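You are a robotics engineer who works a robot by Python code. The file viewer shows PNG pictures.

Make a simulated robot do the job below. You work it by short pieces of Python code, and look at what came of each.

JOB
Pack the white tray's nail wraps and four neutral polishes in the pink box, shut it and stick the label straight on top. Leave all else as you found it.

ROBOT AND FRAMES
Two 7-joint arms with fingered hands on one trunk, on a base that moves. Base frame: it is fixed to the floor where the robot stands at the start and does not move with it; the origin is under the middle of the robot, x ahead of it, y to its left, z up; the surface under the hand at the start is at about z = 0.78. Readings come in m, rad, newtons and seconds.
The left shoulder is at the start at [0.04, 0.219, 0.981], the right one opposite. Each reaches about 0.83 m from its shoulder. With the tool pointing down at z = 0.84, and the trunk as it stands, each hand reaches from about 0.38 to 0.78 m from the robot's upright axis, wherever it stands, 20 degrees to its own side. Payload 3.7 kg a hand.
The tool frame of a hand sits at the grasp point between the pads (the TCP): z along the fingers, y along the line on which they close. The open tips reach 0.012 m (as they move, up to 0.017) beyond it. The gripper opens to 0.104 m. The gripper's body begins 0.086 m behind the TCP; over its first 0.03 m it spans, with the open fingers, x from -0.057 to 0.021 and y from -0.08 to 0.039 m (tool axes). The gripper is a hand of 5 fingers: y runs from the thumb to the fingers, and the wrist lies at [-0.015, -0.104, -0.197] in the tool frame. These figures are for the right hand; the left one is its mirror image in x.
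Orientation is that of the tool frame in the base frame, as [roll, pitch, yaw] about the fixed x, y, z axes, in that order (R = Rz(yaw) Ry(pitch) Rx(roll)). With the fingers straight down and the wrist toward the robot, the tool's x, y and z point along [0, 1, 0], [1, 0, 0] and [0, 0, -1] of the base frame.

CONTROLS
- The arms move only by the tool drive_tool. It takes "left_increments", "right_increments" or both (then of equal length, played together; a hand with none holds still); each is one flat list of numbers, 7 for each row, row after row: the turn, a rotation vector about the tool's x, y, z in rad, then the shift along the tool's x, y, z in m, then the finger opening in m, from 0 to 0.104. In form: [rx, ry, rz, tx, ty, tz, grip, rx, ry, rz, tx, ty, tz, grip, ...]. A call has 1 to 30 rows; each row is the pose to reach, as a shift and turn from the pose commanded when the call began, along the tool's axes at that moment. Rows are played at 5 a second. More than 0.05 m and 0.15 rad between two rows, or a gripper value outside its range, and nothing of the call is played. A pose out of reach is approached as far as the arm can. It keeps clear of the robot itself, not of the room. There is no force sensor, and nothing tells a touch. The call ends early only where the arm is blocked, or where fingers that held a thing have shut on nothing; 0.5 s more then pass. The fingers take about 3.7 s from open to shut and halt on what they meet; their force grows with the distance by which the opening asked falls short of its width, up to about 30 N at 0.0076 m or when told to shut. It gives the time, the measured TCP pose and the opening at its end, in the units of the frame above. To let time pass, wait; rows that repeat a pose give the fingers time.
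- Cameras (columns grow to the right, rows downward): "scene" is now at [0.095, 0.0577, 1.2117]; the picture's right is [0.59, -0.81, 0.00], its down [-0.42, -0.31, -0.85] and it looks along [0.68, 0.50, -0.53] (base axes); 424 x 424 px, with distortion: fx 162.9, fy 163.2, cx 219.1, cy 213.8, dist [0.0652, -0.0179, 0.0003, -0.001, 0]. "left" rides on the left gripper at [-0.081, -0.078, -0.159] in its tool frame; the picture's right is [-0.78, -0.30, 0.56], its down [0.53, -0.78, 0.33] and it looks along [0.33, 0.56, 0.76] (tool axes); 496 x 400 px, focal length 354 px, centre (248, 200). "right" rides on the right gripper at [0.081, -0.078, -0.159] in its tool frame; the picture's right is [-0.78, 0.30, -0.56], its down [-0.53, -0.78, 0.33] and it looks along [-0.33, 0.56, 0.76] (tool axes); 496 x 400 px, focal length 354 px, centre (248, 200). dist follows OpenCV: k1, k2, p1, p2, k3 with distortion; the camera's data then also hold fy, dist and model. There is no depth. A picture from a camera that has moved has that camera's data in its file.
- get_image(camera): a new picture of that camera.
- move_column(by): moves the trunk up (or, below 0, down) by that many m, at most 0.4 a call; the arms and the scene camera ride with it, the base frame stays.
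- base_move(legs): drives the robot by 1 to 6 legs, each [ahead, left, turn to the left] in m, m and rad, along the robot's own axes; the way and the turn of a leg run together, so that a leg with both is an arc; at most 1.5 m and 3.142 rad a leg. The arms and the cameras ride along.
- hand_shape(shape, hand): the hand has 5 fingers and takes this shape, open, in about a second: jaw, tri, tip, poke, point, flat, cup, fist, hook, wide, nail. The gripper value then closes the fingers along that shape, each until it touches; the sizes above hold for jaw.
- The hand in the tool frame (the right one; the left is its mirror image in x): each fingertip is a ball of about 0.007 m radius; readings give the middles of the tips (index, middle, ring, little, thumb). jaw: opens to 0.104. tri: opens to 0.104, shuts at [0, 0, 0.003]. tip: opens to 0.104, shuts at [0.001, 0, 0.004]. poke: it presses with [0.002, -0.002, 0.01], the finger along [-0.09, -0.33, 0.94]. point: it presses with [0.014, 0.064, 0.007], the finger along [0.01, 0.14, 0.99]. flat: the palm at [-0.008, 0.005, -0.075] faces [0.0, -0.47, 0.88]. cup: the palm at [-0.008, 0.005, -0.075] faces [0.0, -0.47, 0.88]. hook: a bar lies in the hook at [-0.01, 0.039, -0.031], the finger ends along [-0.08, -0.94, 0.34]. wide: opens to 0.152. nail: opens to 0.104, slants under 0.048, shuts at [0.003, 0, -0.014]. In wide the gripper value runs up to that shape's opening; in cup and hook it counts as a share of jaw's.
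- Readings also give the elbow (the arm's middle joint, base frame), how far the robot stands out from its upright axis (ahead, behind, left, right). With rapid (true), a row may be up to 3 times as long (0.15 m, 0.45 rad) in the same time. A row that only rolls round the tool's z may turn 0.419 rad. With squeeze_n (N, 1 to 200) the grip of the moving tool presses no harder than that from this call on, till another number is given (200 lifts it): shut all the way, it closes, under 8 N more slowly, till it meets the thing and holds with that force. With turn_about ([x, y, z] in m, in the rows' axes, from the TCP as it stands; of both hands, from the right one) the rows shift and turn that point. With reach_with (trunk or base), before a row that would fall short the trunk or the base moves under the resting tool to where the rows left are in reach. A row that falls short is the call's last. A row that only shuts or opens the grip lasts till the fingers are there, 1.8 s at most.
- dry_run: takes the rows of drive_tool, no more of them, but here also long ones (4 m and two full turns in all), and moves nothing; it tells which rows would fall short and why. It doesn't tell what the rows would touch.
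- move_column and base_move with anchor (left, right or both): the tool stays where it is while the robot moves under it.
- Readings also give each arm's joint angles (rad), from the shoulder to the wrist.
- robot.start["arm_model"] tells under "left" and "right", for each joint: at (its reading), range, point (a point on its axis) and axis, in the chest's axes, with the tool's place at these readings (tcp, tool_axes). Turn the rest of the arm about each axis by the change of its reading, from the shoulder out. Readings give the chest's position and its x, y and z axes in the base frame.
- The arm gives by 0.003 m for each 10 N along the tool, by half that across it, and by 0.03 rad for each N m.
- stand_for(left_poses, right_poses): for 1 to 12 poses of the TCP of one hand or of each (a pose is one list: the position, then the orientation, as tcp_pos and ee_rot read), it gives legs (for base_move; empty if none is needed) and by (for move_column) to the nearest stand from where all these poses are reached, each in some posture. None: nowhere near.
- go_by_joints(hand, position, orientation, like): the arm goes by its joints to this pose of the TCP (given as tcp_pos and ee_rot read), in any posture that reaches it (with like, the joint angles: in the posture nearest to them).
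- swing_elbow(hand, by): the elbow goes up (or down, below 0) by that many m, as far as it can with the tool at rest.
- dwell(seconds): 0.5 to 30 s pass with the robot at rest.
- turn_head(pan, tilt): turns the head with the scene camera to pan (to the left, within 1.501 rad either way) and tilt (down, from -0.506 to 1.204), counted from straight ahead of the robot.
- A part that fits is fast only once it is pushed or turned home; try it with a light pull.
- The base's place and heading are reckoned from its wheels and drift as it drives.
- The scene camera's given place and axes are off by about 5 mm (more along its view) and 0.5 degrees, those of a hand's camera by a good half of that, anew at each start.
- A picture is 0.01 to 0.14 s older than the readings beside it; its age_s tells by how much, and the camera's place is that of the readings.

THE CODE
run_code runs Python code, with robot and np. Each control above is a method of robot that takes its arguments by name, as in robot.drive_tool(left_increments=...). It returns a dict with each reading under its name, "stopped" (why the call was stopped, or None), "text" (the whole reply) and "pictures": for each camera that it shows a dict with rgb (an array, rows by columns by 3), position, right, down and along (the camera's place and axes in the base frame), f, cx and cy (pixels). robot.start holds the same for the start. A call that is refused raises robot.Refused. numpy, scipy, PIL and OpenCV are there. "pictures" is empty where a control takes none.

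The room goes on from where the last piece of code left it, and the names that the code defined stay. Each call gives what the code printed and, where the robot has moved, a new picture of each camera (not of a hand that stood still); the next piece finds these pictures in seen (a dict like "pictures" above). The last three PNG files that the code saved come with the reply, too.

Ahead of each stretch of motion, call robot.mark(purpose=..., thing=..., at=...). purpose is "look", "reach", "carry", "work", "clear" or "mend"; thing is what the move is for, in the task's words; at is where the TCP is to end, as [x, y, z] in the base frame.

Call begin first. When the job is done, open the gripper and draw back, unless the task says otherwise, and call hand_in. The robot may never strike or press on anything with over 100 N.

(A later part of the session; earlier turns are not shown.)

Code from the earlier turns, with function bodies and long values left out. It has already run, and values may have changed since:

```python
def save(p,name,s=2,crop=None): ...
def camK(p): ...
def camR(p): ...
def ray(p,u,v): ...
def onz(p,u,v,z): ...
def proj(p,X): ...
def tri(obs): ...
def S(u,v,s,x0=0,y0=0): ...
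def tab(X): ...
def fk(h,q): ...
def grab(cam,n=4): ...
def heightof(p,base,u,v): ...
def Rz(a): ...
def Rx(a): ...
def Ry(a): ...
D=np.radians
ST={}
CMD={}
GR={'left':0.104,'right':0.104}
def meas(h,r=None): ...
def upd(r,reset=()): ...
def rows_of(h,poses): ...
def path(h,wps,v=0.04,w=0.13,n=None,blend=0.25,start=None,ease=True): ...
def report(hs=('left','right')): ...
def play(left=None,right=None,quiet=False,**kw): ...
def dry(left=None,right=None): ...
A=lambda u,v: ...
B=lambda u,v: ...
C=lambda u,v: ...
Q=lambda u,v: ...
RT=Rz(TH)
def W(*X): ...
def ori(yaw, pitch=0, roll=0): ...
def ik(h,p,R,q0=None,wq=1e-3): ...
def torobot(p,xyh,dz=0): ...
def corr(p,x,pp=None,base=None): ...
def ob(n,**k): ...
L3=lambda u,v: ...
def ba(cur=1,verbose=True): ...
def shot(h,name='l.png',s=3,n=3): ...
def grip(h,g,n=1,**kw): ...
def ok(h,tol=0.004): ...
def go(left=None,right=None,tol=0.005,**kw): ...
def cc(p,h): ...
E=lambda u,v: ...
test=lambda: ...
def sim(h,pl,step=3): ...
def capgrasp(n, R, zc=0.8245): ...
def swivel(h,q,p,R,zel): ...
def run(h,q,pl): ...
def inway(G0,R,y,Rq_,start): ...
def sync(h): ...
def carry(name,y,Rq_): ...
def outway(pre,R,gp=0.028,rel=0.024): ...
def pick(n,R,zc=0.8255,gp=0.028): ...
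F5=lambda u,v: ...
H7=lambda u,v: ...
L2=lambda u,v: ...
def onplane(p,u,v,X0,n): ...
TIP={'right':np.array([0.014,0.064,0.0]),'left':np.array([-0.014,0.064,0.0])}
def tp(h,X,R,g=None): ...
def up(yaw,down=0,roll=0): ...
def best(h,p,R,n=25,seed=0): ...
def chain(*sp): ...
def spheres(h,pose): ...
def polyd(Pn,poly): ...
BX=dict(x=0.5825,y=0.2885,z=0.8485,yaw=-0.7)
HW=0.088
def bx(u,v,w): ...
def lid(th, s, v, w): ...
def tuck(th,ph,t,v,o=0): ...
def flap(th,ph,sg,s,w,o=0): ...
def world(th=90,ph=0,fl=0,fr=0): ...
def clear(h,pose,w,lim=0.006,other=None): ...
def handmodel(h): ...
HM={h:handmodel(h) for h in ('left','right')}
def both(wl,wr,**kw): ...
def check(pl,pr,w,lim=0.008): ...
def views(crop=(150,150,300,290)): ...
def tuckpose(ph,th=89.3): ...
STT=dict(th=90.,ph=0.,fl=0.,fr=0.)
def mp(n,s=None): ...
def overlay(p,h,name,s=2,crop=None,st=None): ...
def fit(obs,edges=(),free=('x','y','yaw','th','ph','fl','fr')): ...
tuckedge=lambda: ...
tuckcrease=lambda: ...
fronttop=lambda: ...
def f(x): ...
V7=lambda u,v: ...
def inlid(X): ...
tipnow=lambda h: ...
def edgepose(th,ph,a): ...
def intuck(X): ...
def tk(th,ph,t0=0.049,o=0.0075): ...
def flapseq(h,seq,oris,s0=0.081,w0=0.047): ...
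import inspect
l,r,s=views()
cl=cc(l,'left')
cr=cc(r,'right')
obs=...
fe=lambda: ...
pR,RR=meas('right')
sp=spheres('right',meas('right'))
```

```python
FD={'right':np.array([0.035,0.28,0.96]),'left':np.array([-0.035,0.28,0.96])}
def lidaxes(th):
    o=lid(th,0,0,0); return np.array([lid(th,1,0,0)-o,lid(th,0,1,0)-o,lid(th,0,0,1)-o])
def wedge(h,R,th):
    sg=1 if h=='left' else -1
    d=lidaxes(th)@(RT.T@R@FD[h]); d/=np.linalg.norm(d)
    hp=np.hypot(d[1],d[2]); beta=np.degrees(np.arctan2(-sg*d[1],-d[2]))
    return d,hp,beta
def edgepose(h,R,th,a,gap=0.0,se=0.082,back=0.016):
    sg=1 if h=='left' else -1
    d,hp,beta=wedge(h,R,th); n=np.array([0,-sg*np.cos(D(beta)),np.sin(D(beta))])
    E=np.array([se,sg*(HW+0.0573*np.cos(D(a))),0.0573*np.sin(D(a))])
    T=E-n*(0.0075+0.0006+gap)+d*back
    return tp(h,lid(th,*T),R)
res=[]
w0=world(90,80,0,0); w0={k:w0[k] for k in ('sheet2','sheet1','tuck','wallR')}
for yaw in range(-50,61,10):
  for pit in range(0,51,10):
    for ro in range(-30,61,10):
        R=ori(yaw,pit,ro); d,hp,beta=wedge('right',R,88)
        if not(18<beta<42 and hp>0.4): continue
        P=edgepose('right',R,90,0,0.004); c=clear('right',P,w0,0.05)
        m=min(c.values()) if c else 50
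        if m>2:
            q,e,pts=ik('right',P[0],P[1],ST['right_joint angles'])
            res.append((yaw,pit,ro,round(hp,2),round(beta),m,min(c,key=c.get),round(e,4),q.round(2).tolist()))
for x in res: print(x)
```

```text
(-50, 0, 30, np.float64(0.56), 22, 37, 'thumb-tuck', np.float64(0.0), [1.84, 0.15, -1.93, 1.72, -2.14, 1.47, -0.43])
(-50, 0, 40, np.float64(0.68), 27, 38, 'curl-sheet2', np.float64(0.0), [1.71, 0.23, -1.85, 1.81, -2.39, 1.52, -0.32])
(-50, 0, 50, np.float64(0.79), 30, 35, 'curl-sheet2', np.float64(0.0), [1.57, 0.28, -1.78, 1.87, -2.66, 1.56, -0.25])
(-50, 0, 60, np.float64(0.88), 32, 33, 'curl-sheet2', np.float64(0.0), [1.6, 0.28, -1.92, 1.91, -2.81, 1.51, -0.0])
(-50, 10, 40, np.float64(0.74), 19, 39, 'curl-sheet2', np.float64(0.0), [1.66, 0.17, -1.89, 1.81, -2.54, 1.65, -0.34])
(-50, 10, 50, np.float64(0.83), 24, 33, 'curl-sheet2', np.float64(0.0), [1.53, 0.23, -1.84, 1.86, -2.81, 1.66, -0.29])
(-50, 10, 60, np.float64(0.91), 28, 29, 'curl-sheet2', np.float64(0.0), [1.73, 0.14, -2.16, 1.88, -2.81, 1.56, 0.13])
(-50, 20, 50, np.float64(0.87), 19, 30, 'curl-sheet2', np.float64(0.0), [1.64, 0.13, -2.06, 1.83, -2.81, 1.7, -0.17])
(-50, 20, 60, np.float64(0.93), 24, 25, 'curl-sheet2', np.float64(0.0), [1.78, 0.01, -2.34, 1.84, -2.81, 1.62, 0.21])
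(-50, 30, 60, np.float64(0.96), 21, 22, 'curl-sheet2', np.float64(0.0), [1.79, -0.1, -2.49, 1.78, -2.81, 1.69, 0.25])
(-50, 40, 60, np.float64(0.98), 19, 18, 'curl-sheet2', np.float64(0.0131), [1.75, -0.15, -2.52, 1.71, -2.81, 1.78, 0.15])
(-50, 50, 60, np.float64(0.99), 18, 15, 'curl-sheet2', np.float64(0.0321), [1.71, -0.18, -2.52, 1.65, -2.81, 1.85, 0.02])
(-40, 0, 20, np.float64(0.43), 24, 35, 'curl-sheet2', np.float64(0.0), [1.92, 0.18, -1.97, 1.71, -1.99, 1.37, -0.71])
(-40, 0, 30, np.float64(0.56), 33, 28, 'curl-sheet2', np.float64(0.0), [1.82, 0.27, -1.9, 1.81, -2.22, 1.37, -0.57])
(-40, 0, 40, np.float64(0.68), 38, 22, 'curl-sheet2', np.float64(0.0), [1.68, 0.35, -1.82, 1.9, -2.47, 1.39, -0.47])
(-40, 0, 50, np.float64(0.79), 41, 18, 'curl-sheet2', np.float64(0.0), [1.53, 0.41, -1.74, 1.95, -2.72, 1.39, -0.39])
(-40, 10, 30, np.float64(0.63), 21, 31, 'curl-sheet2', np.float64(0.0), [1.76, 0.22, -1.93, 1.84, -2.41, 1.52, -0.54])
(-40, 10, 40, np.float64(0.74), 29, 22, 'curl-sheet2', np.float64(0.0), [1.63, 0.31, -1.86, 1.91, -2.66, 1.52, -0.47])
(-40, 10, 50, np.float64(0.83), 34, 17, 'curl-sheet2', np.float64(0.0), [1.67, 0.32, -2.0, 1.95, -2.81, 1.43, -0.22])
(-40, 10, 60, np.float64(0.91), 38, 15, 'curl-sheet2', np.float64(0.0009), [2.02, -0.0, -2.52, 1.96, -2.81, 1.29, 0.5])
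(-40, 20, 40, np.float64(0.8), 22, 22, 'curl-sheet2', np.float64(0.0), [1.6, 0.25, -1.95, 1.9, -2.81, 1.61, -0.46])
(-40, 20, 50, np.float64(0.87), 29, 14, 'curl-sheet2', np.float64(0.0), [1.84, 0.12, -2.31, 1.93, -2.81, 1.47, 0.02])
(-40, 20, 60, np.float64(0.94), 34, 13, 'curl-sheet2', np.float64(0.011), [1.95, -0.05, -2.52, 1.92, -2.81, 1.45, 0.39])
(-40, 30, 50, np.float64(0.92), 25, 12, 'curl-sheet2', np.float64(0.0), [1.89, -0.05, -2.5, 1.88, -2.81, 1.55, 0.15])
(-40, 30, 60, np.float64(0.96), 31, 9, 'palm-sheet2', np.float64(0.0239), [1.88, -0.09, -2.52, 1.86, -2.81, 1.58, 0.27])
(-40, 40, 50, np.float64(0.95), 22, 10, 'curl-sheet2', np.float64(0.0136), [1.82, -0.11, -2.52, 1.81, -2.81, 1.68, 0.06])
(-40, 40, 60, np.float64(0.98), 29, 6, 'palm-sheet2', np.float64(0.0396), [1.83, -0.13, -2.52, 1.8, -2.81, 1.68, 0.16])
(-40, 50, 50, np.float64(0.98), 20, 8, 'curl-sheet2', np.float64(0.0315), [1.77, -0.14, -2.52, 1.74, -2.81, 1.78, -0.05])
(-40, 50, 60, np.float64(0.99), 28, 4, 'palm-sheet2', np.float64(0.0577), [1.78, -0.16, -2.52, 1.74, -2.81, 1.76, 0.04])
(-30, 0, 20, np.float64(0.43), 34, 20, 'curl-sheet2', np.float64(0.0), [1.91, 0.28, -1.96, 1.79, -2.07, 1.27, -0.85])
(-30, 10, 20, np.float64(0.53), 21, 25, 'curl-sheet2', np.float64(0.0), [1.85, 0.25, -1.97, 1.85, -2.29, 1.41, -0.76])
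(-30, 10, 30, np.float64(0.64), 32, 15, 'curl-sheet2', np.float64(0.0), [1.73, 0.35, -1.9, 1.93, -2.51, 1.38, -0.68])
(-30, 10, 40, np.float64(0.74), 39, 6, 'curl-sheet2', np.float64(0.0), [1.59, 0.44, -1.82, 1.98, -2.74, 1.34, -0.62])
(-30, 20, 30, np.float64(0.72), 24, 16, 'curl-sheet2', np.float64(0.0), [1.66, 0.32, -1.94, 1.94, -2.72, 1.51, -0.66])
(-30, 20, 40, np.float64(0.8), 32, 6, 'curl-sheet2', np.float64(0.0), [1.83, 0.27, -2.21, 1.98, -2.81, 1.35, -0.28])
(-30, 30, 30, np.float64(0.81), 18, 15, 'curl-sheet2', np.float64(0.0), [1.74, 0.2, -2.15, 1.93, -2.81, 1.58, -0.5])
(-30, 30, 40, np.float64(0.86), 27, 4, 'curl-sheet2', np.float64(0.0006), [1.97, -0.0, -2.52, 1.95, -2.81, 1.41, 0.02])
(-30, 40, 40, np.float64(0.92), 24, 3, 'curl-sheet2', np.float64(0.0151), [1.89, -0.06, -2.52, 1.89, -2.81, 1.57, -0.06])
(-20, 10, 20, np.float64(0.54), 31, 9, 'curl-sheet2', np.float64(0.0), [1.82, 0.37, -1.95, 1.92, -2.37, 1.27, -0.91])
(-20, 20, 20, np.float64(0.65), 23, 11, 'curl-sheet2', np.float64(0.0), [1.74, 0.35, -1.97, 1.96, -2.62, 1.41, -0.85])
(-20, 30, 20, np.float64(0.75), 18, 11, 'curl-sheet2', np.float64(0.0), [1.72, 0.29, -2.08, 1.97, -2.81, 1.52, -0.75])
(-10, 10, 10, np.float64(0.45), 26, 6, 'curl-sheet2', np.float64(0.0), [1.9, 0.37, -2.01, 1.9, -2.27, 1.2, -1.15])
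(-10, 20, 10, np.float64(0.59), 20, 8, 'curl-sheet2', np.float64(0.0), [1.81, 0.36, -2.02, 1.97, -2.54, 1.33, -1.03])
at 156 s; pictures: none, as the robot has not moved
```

```python
def bori(h,yi,pit,ro):
    sg=1 if h=='left' else -1
    return ori(BX['yaw']-sg*yi,pit,-sg*ro)
def sqpose(h,R,th,a,gap=0.0,se=0.086,back=0.019,hp0=None):
    sg=1 if h=='left' else -1
    d,hp,beta=wedge(h,R,th)
    if hp0 is None and a<=90-beta: return edgepose(h,R,th,a,gap,se,back)
    hp=hp0 or hp
    return tp(h,flap(th,a,sg,se-back*np.sqrt(1-hp*hp),0.0573-back*hp,0.0081+gap),R)
for o in [(-40,0,40),(-40,5,40),(-45,0,40),(-40,10,45),(-35,10,35),(-30,10,30),(-30,20,40),(-20,20,30),(-10,20,20)]:
    print(o)
    for h in ('right','left'):
        R=bori(h,*o); d,hp,beta=wedge(h,R,87); sg=1 if h=='left' else -1
        n=np.array([0,-sg*np.cos(D(beta)),np.sin(D(beta))]); nt=R.T@RT@lidaxes(87).T@n
        print('  ',h,'hp %.2f beta %.0f'%(hp,beta),'n',nt.round(2))
        q=ST[h+'_joint angles']
        for th,a in [(90,0),(84,45),(84,100)]:
            P=sqpose(h,R,th,a); q,e,pts=ik(h,P[0],P[1],q)
            oth=sqpose('left',bori('left',*o),th,a) if h=='right' else None
            print('      ',th,a,clear(h,P,world(th,80,a,a),0.012,oth),q.round(2),round(e,3),pts[3].round(2))
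```

```text
1.69 -0.01 -1.81  1.79 -2.35  1.68 -0.19] 0.0 [ 0.33 -0.05  1.12]
   left hp 0.67 beta 28 n [-0.27 -0.93  0.26]
       90 0 {'tip-flapL': 7, 'index-flapL': -1, 'thumb-flapL': 7} [ 0.6   0.65 -0.25  1.84  0.66 -1.31  1.17] 0.0 [0.18 0.55 0.89]
       84 45 {'tip-flapL': 2, 'index-flapL': -1, 'thumb-flapL': 7} [ 0.46  0.7  -0.18  2.05  0.65 -1.36  1.26] 0.0 [0.15 0.56 0.88]
       84 100 {'tip-flapL': 0, 'index-flapL': 3, 'thumb-flapL': 9} [ 0.43  0.65 -0.23  2.18  0.56 -1.44  1.35] 0.0 [0.15 0.55 0.87]
(-40, 5, 40)
   right hp 0.69 beta 23 n [ 0.38 -0.89  0.25]
       90 0 {'tip-flapR': 7, 'index-flapR': -1, 'thumb-flapR': 8, 'hands cam/cam': 111} [ 1.69  0.19 -1.87  1.8  -2.46  1.58 -0.33] 0.0 [ 0.33 -0.12  1.12]
       84 45 {'tip-flapR': 3, 'index-flapR': -1, 'thumb-flapR': 9, 'hands cam/cam': 77} [ 1.68  0.1  -1.85  1.88 -2.44  1.71 -0.23] 0.0 [ 0.34 -0.09  1.12]
       84 100 {'tip-flapR': 0, 'index-flapR': 3, 'thumb-flapR': 10, 'hands cam/cam': -8} [ 1.65 -0.04 -1.83  1.77 -2.42  1.75 -0.22] 0.0 [ 0.34 -0.04  1.11]
   left hp 0.69 beta 23 n [-0.38 -0.89  0.25]
       90 0 {'tip-flapL': 7, 'index-flapL': -1, 'thumb-flapL': 8} [ 0.53  0.57 -0.16  1.88  0.55 -1.28  1.08] 0.0 [0.17 0.53 0.87]
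       84 45 {'tip-flapL': 3, 'index-flapL': -1, 'thumb-flapL': 9} [ 0.38  0.6  -0.11  2.08  0.54 -1.34  1.15] 0.0 [0.14 0.54 0.85]
       84 100 {'tip-flapL': 0, 'index-flapL': 3, 'thumb-flapL': 10} [ 0.35  0.55 -0.17  2.21  0.43 -1.41  1.23] 0.0 [0.13 0.53 0.84]
(-45, 0, 40)
   right hp 0.67 beta 23 n [ 0.28 -0.92  0.26]
       90 0 {'tip-flapR': 7, 'index-flapR': -1, 'thumb-flapR': 6, 'hands cam/cam': 105} [ 1.73  0.15 -1.86  1.74 -2.34  1.57 -0.26] 0.0 [ 0.33 -0.11  1.13]
       84 45 {'tip-flapR': 3, 'index-flapR': -1, 'thumb-flapR': 7, 'hands cam/cam': 71} [ 1.72  0.07 -1.85  1.82 -2.31  1.69 -0.15] 0.0 [ 0.33 -0.08  1.13]
       84 100 {'tip-flapR': 0, 'index-flapR': 3, 'thumb-flapR': 8, 'hands cam/cam': -15} [ 1.7  -0.07 -1.83  1.71 -2.29  1.72 -0.14] 0.0 [ 0.33 -0.03  1.13]
   left hp 0.67 beta 23 n [-0.28 -0.92  0.26]
       90 0 {'tip-flapL': 7, 'index-flapL': -1, 'thumb-flapL': 6} [ 0.6   0.58 -0.23  1.87  0.53 -1.38  1.24] 0.0 [0.19 0.53 0.88]
       84 45 {'tip-flapL': 3, 'index-flapL': -1, 'thumb-flapL': 7} [ 0.46  0.62 -0.18  2.08  0.52 -1.44  1.31] 0.0 [0.15 0.54 0.87]
       84 100 {'tip-flapL': 0, 'index-flapL': 3, 'thumb-flapL': 8} [ 0.44  0.57 -0.25  2.2   0.42 -1.53  1.4 ] 0.0 [0.15 0.53 0.85]
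(-40, 10, 45)
   right hp 0.77 beta 22 n [ 0.43 -0.87  0.24]
       90 0 {'tip-flapR': 9, 'index-flapR': -1, 'thumb-flapR': 9, 'hands cam/cam': 117} [ 1.6   0.19 -1.86  1.82 -2.67  1.65 -0.31] 0.0 [ 0.33 -0.12  1.09]
       84 45 {'tip-flapR': 4, 'index-flapR': -1, 'thumb-flapR': 10, 'hands cam/cam': 84} [ 1.58  0.11 -1.85  1.9  -2.65  1.8  -0.24] 0.0 [ 0.34 -0.09  1.09]
       84 100 {'tip-flapR': 0, 'index-flapR': 3, 'thumb-flapR': 12, 'hands cam/cam': 0} [ 1.55 -0.04 -1.83  1.79 -2.63  1.84 -0.24] 0.0 [ 0.34 -0.05  1.08]
   left hp 0.77 beta 22 n [-0.43 -0.87  0.24]
       90 0 {'tip-flapL': 9, 'index-flapL': -1, 'thumb-flapL': 9} [ 0.42  0.43 -0.01  1.89  0.5  -1.17  0.93] 0.0 [0.16 0.49 0.84]
       84 45 {'tip-flapL': 4, 'index-flapL': -1, 'thumb-flapL': 10} [ 0.27  0.44  0.04  2.1   0.48 -1.22  0.97] 0.0 [0.12 0.5  0.82]
       84 100 {'tip-flapL': 0, 'index-flapL': 3, 'thumb-flapL': 12} [ 0.22  0.37 -0.02  2.22  0.37 -1.28  1.04] 0.0 [0.11 0.48 0.81]
(-35, 10, 35)
   right hp 0.67 beta 21 n [ 0.53 -0.82  0.22]
       90 0 {'tip-flapR': 7, 'index-flapR': -1, 'thumb-flapR': 10, 'hands cam/cam': 99} [ 1.71  0.19 -1.91  1.82 -2.47  1.58 -0.44] 0.0 [ 0.33 -0.12  1.13]
       84 45 {'tip-flapR': 4, 'index-flapR': -1, 'thumb-flapR': 10, 'hands cam/cam': 66} [ 1.7   0.1  -1.89  1.89 -2.44  1.71 -0.34] 0.0 [ 0.34 -0.09  1.12]
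       84 100 {'tip-flapR': 0, 'index-flapR': 3, 'hands cam/cam': -21} [ 1.67 -0.04 -1.86  1.79 -2.42  1.75 -0.33] 0.0 [ 0.33 -0.04  1.12]
   left hp 0.67 beta 21 n [-0.53 -0.82  0.22]
       90 0 {'tip-flapL': 7, 'index-flapL': -1, 'thumb-flapL': 10} [ 0.52  0.61 -0.18  1.88  0.56 -1.23  0.96] 0.0 [0.17 0.54 0.87]
       84 45 {'tip-flapL': 4, 'index-flapL': -1, 'thumb-flapL': 10} [ 0.37  0.64 -0.12  2.08  0.55 -1.28  1.03] 0.0 [0.13 0.55 0.86]
       84 100 {'tip-flapL': 0, 'index-flapL': 3} [ 0.34  0.59 -0.18  2.21  0.44 -1.36  1.12] 0.0 [0.13 0.54 0.85]
(-30, 10, 30)
   right hp 0.62 beta 22 n [ 0.59 -0.78  0.21]
       90 0 {'tip-flapR': 6, 'index-flapR': -1, 'thumb-flapR': 10, 'hands cam/cam': 102} [ 1.76  0.21 -1.92  1.83 -2.4   1.51 -0.54] 0.0 [ 0.33 -0.12  1.14]
       84 45 {'tip-flapR': 3, 'index-flapR': -1, 'thumb-flapR': 10, 'hands cam/cam': 68} [ 1.75  0.13 -1.91  1.91 -2.38  1.64 -0.43] 0.0 [ 0.33 -0.1   1.14]
       84 100 {'tip-flapR': 0, 'index-flapR': 2, 'hands cam/cam': -19} [ 1.73 -0.02 -1.88  1.81 -2.35  1.69 -0.42] 0.0 [ 0.33 -0.05  1.13]
   left hp 0.62 beta 22 n [-0.59 -0.78  0.21]
       90 0 {'tip-flapL': 6, 'index-flapL': -1, 'thumb-flapL': 10} [ 0.58  0.71 -0.28  1.85  0.66 -1.21  0.93] 0.0 [0.17 0.57 0.9 ]
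       84 45 {'tip-flapL': 3, 'index-flapL': -1, 'thumb-flapL': 10} [ 0.43  0.77 -0.21  2.06  0.65 -1.25  1.02] 0.0 [0.13 0.58 0.89]
       84 100 {'tip-flapL': 0, 'index-flapL': 2} [ 0.41  0.72 -0.26  2.19  0.54 -1.35  1.12] 0.0 [0.13 0.57 0.88]
(-30, 20, 40)
   right hp 0.79 beta 23 n [ 0.63 -0.75  0.2 ]
       90 0 {'tip-flapR': 9, 'index-flapR': -1, 'thumb-flapR': 11, 'hands cam/cam': 131} [ 1.6   0.25 -1.93  1.89 -2.81  1.61 -0.47] 0.0 [ 0.33 -0.14  1.09]
       84 45 {'tip-flapR': 4, 'index-flapR': -1, 'thumb-flapR': 11, 'hands cam/cam': 98} [ 1.57  0.16 -1.92  1.97 -2.8   1.77 -0.42] 0.0 [ 0.34 -0.11  1.08]
       84 100 {'tip-flapR': 0, 'index-flapR': 3, 'hands cam/cam': 14} [ 1.54  0.02 -1.9   1.87 -2.78  1.82 -0.42] 0.0 [ 0.34 -0.06  1.07]
   left hp 0.79 beta 23 n [-0.63 -0.75  0.2 ]
       90 0 {'tip-flapL': 9, 'index-flapL': -1, 'thumb-flapL': 11} [ 0.37  0.48  0.01  1.85  0.65 -0.99  0.62] 0.0 [0.14 0.51 0.84]
       84 45 {'tip-flapL': 4, 'index-flapL': -1, 'thumb-flapL': 11} [ 0.21  0.49  0.08  2.05  0.63 -1.03  0.68] 0.0 [0.1  0.51 0.82]
       84 100 {'tip-flapL': 0, 'index-flapL': 3} [ 0.15  0.41  0.04  2.18  0.5  -1.09  0.74] 0.0 [0.08 0.49 0.81]
(-20, 20, 30)
   right hp 0.71 beta 24 n [ 0.73 -0.66  0.17]
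       90 0 {'tip-flapR': 8, 'index-flapR': -1, 'hands cam/cam': 142} [ 1.66  0.3  -1.94  1.93 -2.71  1.51 -0.66] 0.0 [ 0.33 -0.15  1.11]
       84 45 {'tip-flapR': 3, 'index-flapR': -1, 'thumb-flapR': 12, 'hands cam/cam': 109} [ 1.64  0.22 -1.92  2.02 -2.7   1.67 -0.59] 0.0 [ 0.33 -0.13  1.1 ]
       84 100 {'tip-flapR': 0, 'index-flapR': 3, 'hands cam/cam': 25} [ 1.61  0.07 -1.89  1.93 -2.67  1.73 -0.58] 0.0 [ 0.34 -0.08  1.1 ]
   left hp 0.71 beta 24 n [-0.73 -0.66  0.17]
       90 0 {'tip-flapL': 8, 'index-flapL': -1} [ 0.45  0.7  -0.16  1.8   0.8  -0.97  0.58] 0.0 [0.15 0.57 0.88]
       84 45 {'tip-flapL': 3, 'index-flapL': -1, 'thumb-flapL': 12} [ 0.27  0.74 -0.06  2.01  0.77 -1.    0.66] 0.0 [0.1  0.58 0.87]
       84 100 {'tip-flapL': 0, 'index-flapL': 3} [ 0.22  0.68 -0.09  2.15  0.63 -1.07  0.76] 0.0 [0.09 0.56 0.85]
(-10, 20, 20)
   right hp 0.64 beta 24 n [ 0.84 -0.53  0.12]
       90 0 {'tip-flapR': 7, 'index-flapR': -1, 'hands cam/cam': 151} [ 1.75  0.34 -1.97  1.95 -2.61  1.41 -0.85] 0.0 [ 0.32 -0.16  1.13]
       84 45 {'tip-flapR': 3, 'index-flapR': -1, 'hands cam/cam': 117} [ 1.73  0.25 -1.95  2.04 -2.6   1.57 -0.76] 0.0 [ 0.33 -0.14  1.13]
       84 100 {'tip-flapR': 0, 'index-flapR': 3, 'hands cam/cam': 32} [ 1.7   0.1  -1.92  1.96 -2.56  1.63 -0.74] 0.0 [ 0.34 -0.09  1.12]
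   left hp 0.64 beta 24 n [-0.84 -0.53  0.12]
       90 0 {'tip-flapL': 7, 'index-flapL': -1} [ 0.58  0.87 -0.36  1.75  0.94 -0.91  0.48] 0.0 [0.15 0.6  0.93]
       84 45 {'tip-flapL': 3, 'index-flapL': -1} [ 0.39  0.96 -0.26  1.97  0.89 -0.91  0.61] 0.0 [0.11 0.62 0.93]
       84 100 {'tip-flapL': 0, 'index-flapL': 3} [ 0.34  0.92 -0.26  2.12  0.75 -0.99  0.74] 0.0 [0.1  0.61 0.91]
at 156 s; pictures: none, as the robot has not moved
```

```python
OR0=(-25,15,30); OL0=(0,20,13)
RR0=bori('right',*OR0); RL0=bori('left',*OL0)
print(wedge('right',RR0,87),wedge('left',RL0,87))
wr=[tp('right',lid(86,0.098,-0.100,-0.013),bori('right',12,0,0)),
    tp('right',lid(91,0.100,-0.150,-0.016),bori('right',-12,3,12)),
    sqpose('right',RR0,90,0,0.010)]
wl=[tp('left',(0.524,0.392,0.875),ori(-46,-4,0)),
    tp('left',lid(90,0.062,0.165,0.040),bori('left',12,14,9)),
    sqpose('left',RL0,90,0,0.010)]
pr=path('right',wr,n=13); pl=path('left',wl,n=13)
ths=[77.5,79,81,84,86,88,89,90,90,90,90,90,90]
for i,x in enumerate(pr):
    STT['th']=ths[i]; print(i,inlid(tab(x[0]+x[1]@TIP['right'])).round(3),inlid(tab(pl[i][0]+pl[i][1]@TIP['left'])).round(3))
STT['th']=77.2
check(pl,pr,lambda i:world(ths[i],80,0,0),0.008)
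sim('left',pl,4); sim('right',pr,4)
dry(pl,pr)
```

```text
(array([-0.7464,  0.259 , -0.6131]), np.float64(0.6655482697888812), np.float64(22.903208412322016)) (array([-0.8046, -0.2499, -0.5386]), np.float64(0.5937671628184944), np.float64(24.889968927896515))
0 [ 0.076 -0.087 -0.014] [0.027 0.101 0.079]
1 [ 0.082 -0.09  -0.016] [0.038 0.106 0.078]
2 [ 0.09  -0.096 -0.018] [0.043 0.113 0.073]
3 [ 0.095 -0.103 -0.017] [0.043 0.121 0.067]
4 [ 0.098 -0.113 -0.017] [0.046 0.129 0.062]
5 [ 0.099 -0.124 -0.017] [0.048 0.137 0.057]
6 [ 0.099 -0.135 -0.017] [0.052 0.146 0.051]
7 [ 0.097 -0.143 -0.017] [0.056 0.154 0.046]
8 [ 0.094 -0.149 -0.019] [0.061 0.16  0.036]
9 [ 0.088 -0.153 -0.019] [0.065 0.162 0.022]
10 [ 0.081 -0.155 -0.019] [0.068 0.16  0.003]
11 [ 0.075 -0.156 -0.019] [ 0.07   0.158 -0.011]
12 [ 0.072 -0.157 -0.019] [ 0.071  0.157 -0.018]
0 L {'tip-wallL': 2} R {'tip-lid': 6, 'tip-flapR': 6, 'index-lid': 2, 'index-tuck': 6, 'index-flapR': 0, 'thumb-lid': 5, 'thumb-flapR': 2}
1 L {} R {'tip-flapR': 8, 'index-lid': 5, 'index-flapR': 2, 'thumb-lid': 4, 'thumb-flapR': 0}
2 L {} R {'index-flapR': 5, 'thumb-lid': 5, 'thumb-tuck': 8, 'thumb-flapR': 2}
3 L {} R {'index-flapR': 5, 'thumb-flapR': 8}
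4 L {} R {'index-flapR': 6}
5 L {} R {'index-flapR': 6}
6 L {} R {'index-flapR': 8}
7 L {} R {'index-flapR': 8}
8 L {} R {'index-flapR': 8}
9 L {} R {'index-flapR': 8}
10 L {'tip-flapL': 7} R {'index-flapR': 7, 'thumb-flapR': 7}
11 L {'index-flapL': 8} R {'thumb-flapR': 8}
[0.493 0.443 0.866] [ 1.01  0.98 -0.81  1.59  1.47 -1.35 -0.4 ] 0.0 elb [0.187 0.619 1.003] wr [0.452 0.513 1.074] cam [0.394 0.434 1.033]
[0.504 0.46  0.885] [ 0.9   1.1  -0.72  1.64  1.51 -1.15 -0.26] 0.0 elb [0.154 0.639 1.006] wr [0.425 0.549 1.074] cam [0.39  0.453 1.042]
[0.529 0.472 0.892] [ 0.79  1.15 -0.65  1.66  1.49 -0.89 -0.07] 0.0 elb [0.131 0.648 1.004] wr [0.41  0.569 1.055] cam [0.4   0.464 1.038]
[0.578 0.447 0.895] [ 0.79  1.03 -0.66  1.65  1.19 -0.77  0.28] 0.0 elb [0.156 0.629 0.981] wr [0.428 0.533 1.037] cam [0.44  0.427 1.031]
[0.515 0.155 0.919] [ 1.97  0.31 -2.02  1.75 -2.03  0.92 -1.73] 0.0 elb [ 0.306 -0.156  1.202] wr [0.4   0.105 1.105] cam [0.401 0.205 1.07 ]
[0.515 0.15  0.946] [ 2.03  0.23 -1.98  1.67 -1.85  1.15 -1.52] 0.0 elb [ 0.304 -0.131  1.221] wr [0.404 0.132 1.139] cam [0.438 0.228 1.107]
[0.518 0.135 0.931] [ 2.    0.26 -2.02  1.81 -2.07  1.24 -0.96] 0.0 elb [ 0.306 -0.142  1.21 ] wr [0.377 0.123 1.105] cam [0.444 0.206 1.097]
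[0.525 0.138 0.898] [ 1.86  0.22 -2.09  1.9  -2.47  1.41 -0.47] 0.0 elb [ 0.323 -0.128  1.169] wr [0.343 0.128 1.028] cam [0.42 0.2  1.05]
every row is in reach
left fingertips at the last pose, as now bent (base frame): [[0.52, 0.555, 0.919], [0.436, 0.587, 0.943], [0.432, 0.601, 0.943], [0.431, 0.615, 0.945], [0.482, 0.555, 0.934]]
right fingertips at the last pose, as now bent (base frame): [[0.539, 0.241, 0.92], [0.449, 0.224, 0.939], [0.441, 0.211, 0.936], [0.437, 0.199, 0.933], [0.5, 0.246, 0.936]]
at 156 s; pictures: scene
```

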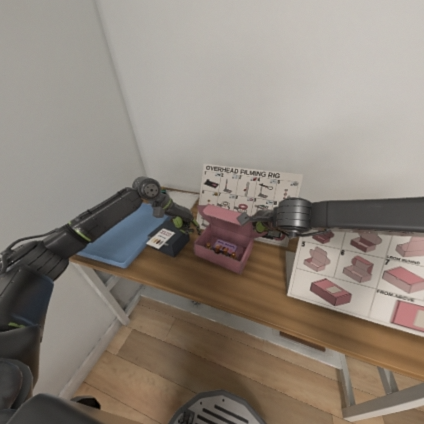

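```python
hold=lambda h,n:[(CMD[h][0].copy(),CMD[h][1],GR[h])]*n
pl=hold('left',3)+path('left',wl,n=10)
robot.mark(purpose="mend",thing="dust flaps of the pink box",at=list(map(float,pr[-1][0])))
go(pl,pr,tol=0.01)
l,r,s=views()
```

```text
left T [0.5786 0.4485 0.8952] err [0.0008 0.0013 0.0003] rot [ 0.001 -0.    -0.005] gap 0.0 elb [0.1559 0.6283 0.9812] q [ 0.79  1.03 -0.66  1.66  1.18 -0.78  0.28]
right T [0.5246 0.1393 0.8977] err [0.     0.0011 0.0001] rot [-0.003  0.003 -0.   ] gap 0.0961 elb [ 0.3191 -0.1278  1.1774] q [ 1.88  0.22 -2.11  1.91 -2.45  1.4  -0.46]
at 159 s; pictures: scene, right, left, l.png, r.png, s.png
```

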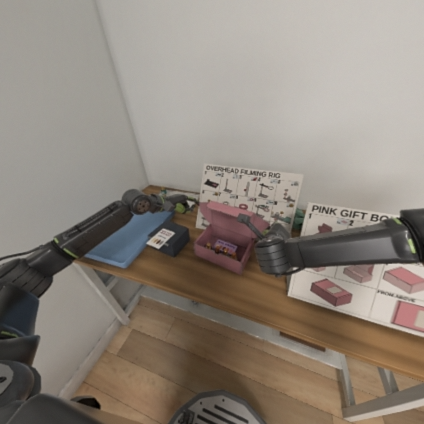

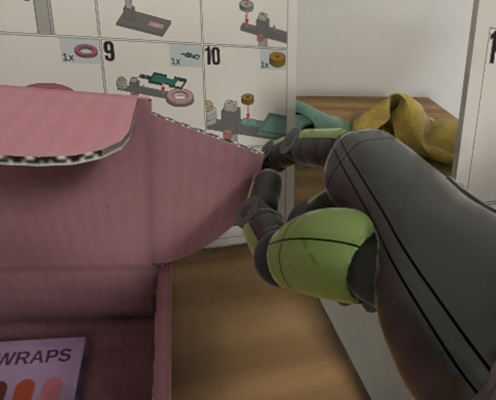

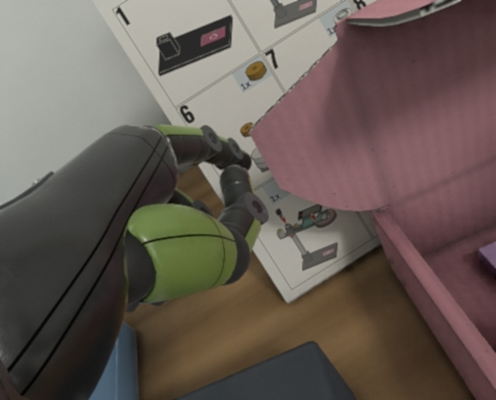

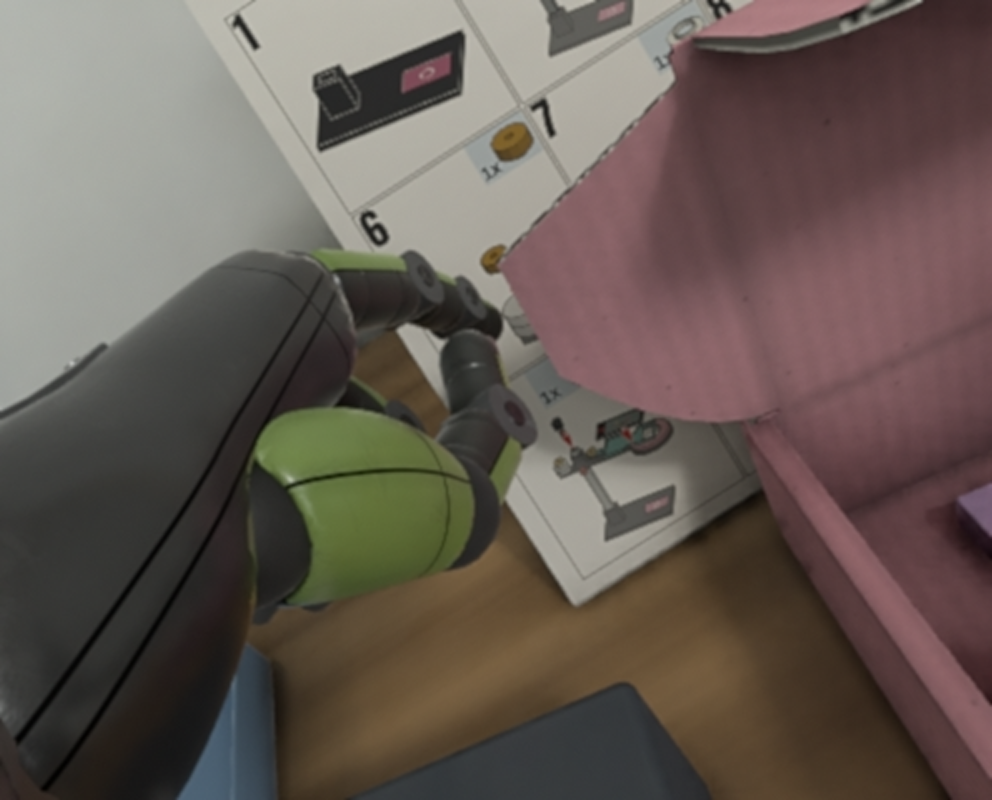

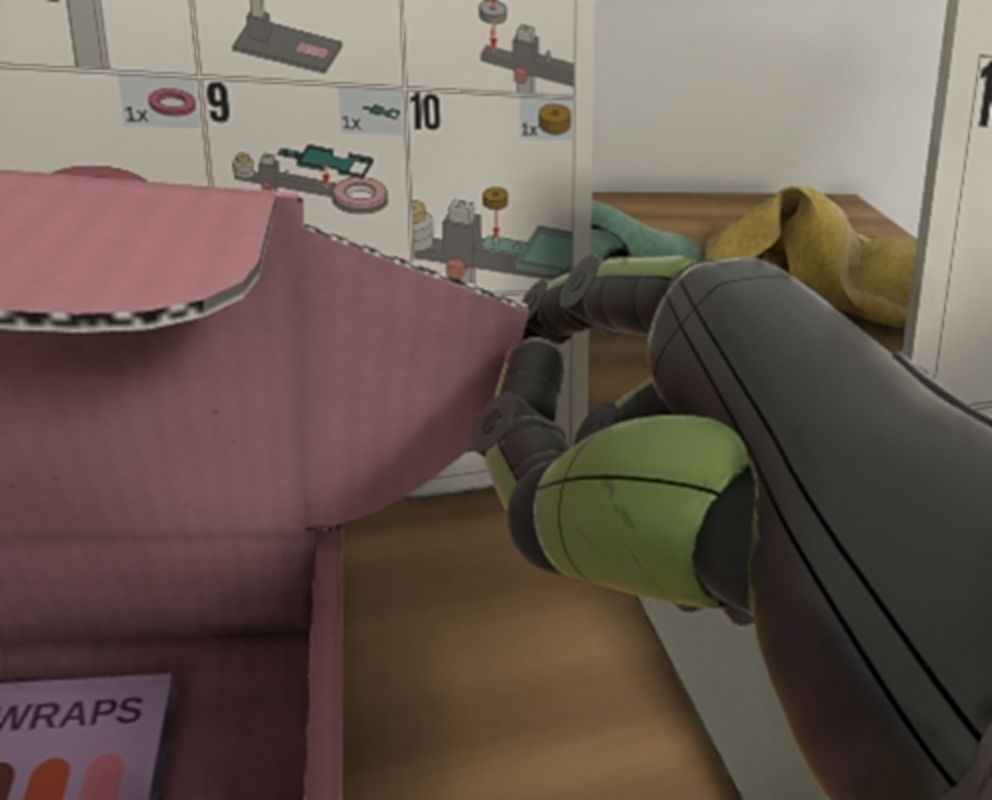

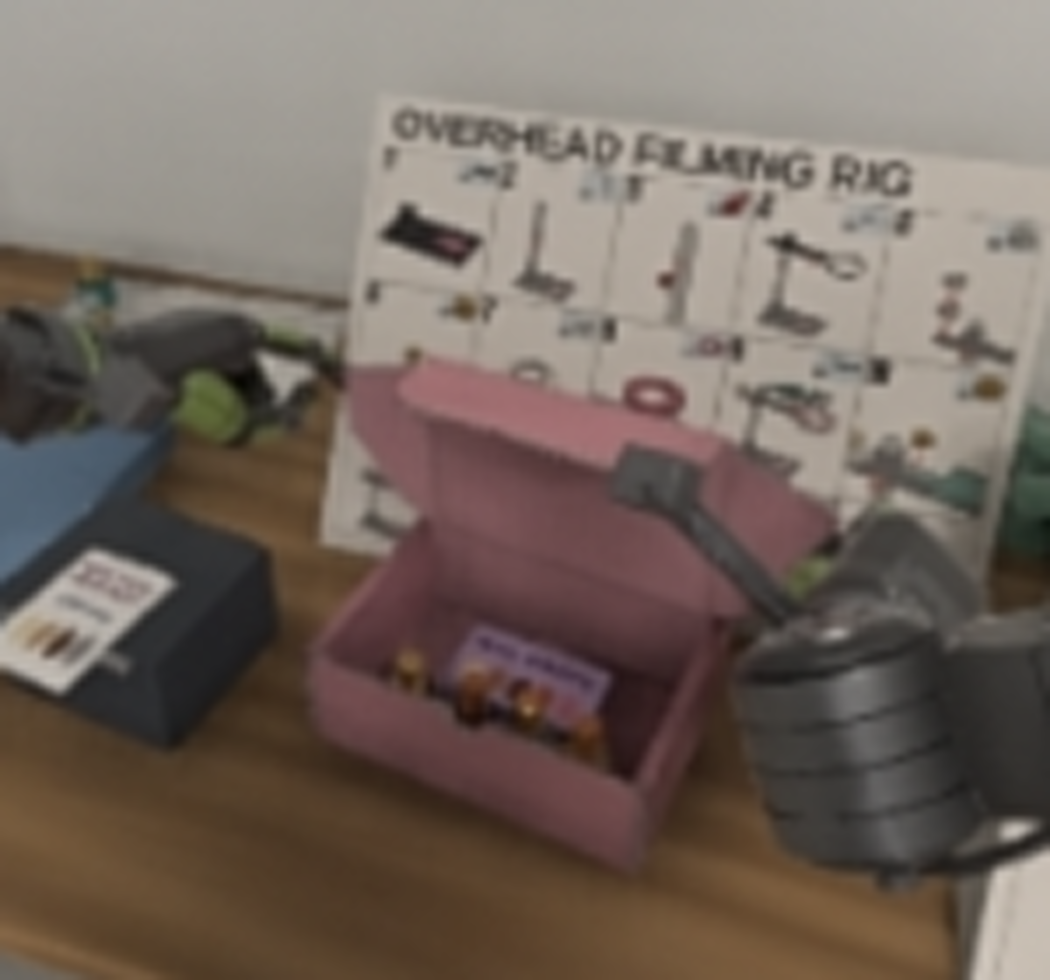

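```python
cl=cc(l,'left'); cr=cc(r,'right'); cs=cc(s,'scene')
obs=[(cl,'lidL',L2(672,45)),(cl,'flapL',L2(502,262)),(cl,'flapkL',L2(557,373)),(cl,'BtL',L2(743,423)),
     (cr,'lidR',L2(302,198)),(cr,'flapR',L2(527,307)),(cr,'BtR',L2(342,528)),
     (cs,'FtL',V7(311,652)),(cs,'FtR',V7(643,785)),(cs,'FbR',V7(637,868))]
B0=dict(BX)
fit(obs,[(cr,tuckedge,L2(5,320)),(cr,tuckedge,L2(110,322)),(cl,tuckedge,L2(900,8))],free=('th','ph','fl','fr'))
fit(obs,[(cr,tuckedge,L2(5,320)),(cr,tuckedge,L2(110,322)),(cl,tuckedge,L2(900,8))])
overlay(r,'right','r.png',4,(120,60,368,300)); overlay(l,'left','l.png',4,(180,0,428,240))
for h in ('left','right'): print(inlid(tipnow(h)), ST[h+'_fingertips'])
```

```text
{'th': 87.9444, 'ph': 80.0167, 'fl': -2.7466, 'fr': -0.4016} res [-5.7  3.3 -6.3  0.2 -1.5  0.7 -0.8  1.6 -3.5 -0.3 -3.8  0.6 -4.  -0.6 -1.2 -0.3  0.7  0.3 -0.2  0.1  0.4  1.1 -2. ]
{'x': 0.5889, 'y': 0.2698, 'yaw': -9.787, 'th': 87.7796, 'ph': 79.9082, 'fl': -1.4434, 'fr': -0.661} res [-1.4  0.9 -2.4 -0.4  2.1  0.3  2.   0.   1.4 -0.1 -0.2  0.1 -0.8 -1.3 -0.7 -0.2  1.4  0.5  0.4  0.2  0.4  1.1 -1.7]
[ 0.0699  0.1607 -0.0196] [[-0.0136, 0.0622, 0.0003], [0.0101, -0.0075, -0.0571], [0.0236, -0.0102, -0.0618], [0.0371, -0.01, -0.0667], [-0.018, 0.0311, -0.0275]]
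[ 0.0712 -0.1532 -0.0185] [[0.0137, 0.0613, -0.0004], [-0.01, -0.0071, -0.0565], [-0.025, -0.0103, -0.0626], [-0.0365, -0.0097, -0.0671], [0.0165, 0.0299, -0.0269]]
at 159 s; pictures: r.png, l.png
```

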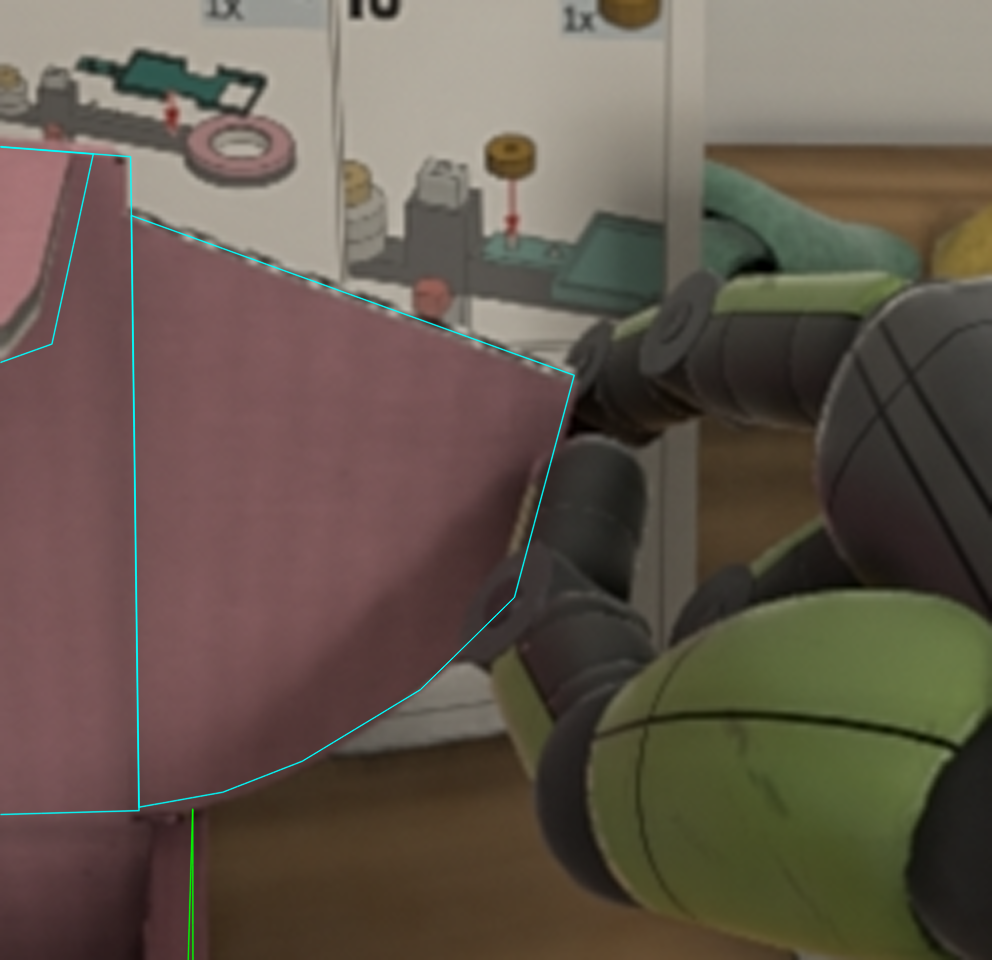

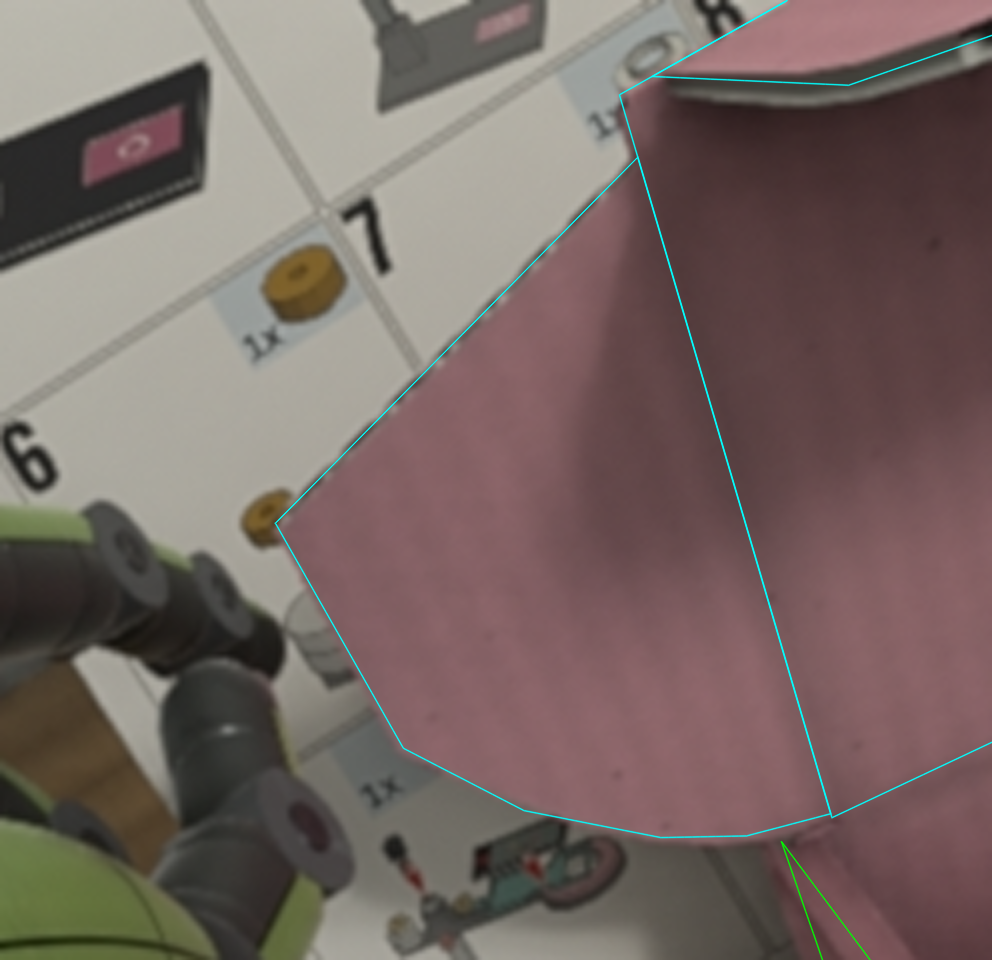

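```python
sq=[(88.5,0,.006),(87.5,0,.002),(85.5,2,-.001),(83.5,5,-.0025),(82.5,12,-.003),(82.5,20,-.003),(82.5,28,-.003),(82.5,36,-.003),(82.5,42,-.003)]
pl=[sqpose('left',RL0,*x) for x in sq]; pr=[sqpose('right',RR0,*x) for x in sq]
w_=lambda i:{k:v for k,v in world(sq[i][0],80,sq[i][1],sq[i][1]).items() if not k.startswith('flap')}
check(pl,pr,w_,0.015)
robot.mark(purpose="work",thing="dust flaps of the pink box",at=list(map(float,pr[-1][0])))
go(pl,pr,tol=0.01)
l,r,s=views()
```

```text
left T [0.5199 0.4304 0.8893] err [ 0.      0.0026 -0.0002] rot [-0.006  0.     0.006] gap 0.096 elb [0.1114 0.6557 0.9916] q [ 0.62  1.18 -0.61  1.92  1.06 -0.73  0.52]
right T [0.4761 0.1737 0.8932] err [-0.0002  0.0021  0.001 ] rot [ 0.004  0.002 -0.006] gap 0.0002 elb [ 0.3288 -0.0899  1.1757] q [ 1.87  0.1  -2.08  1.99 -2.41  1.54 -0.34]
at 162 s; pictures: scene, right, left, l.png, r.png, s.png
```

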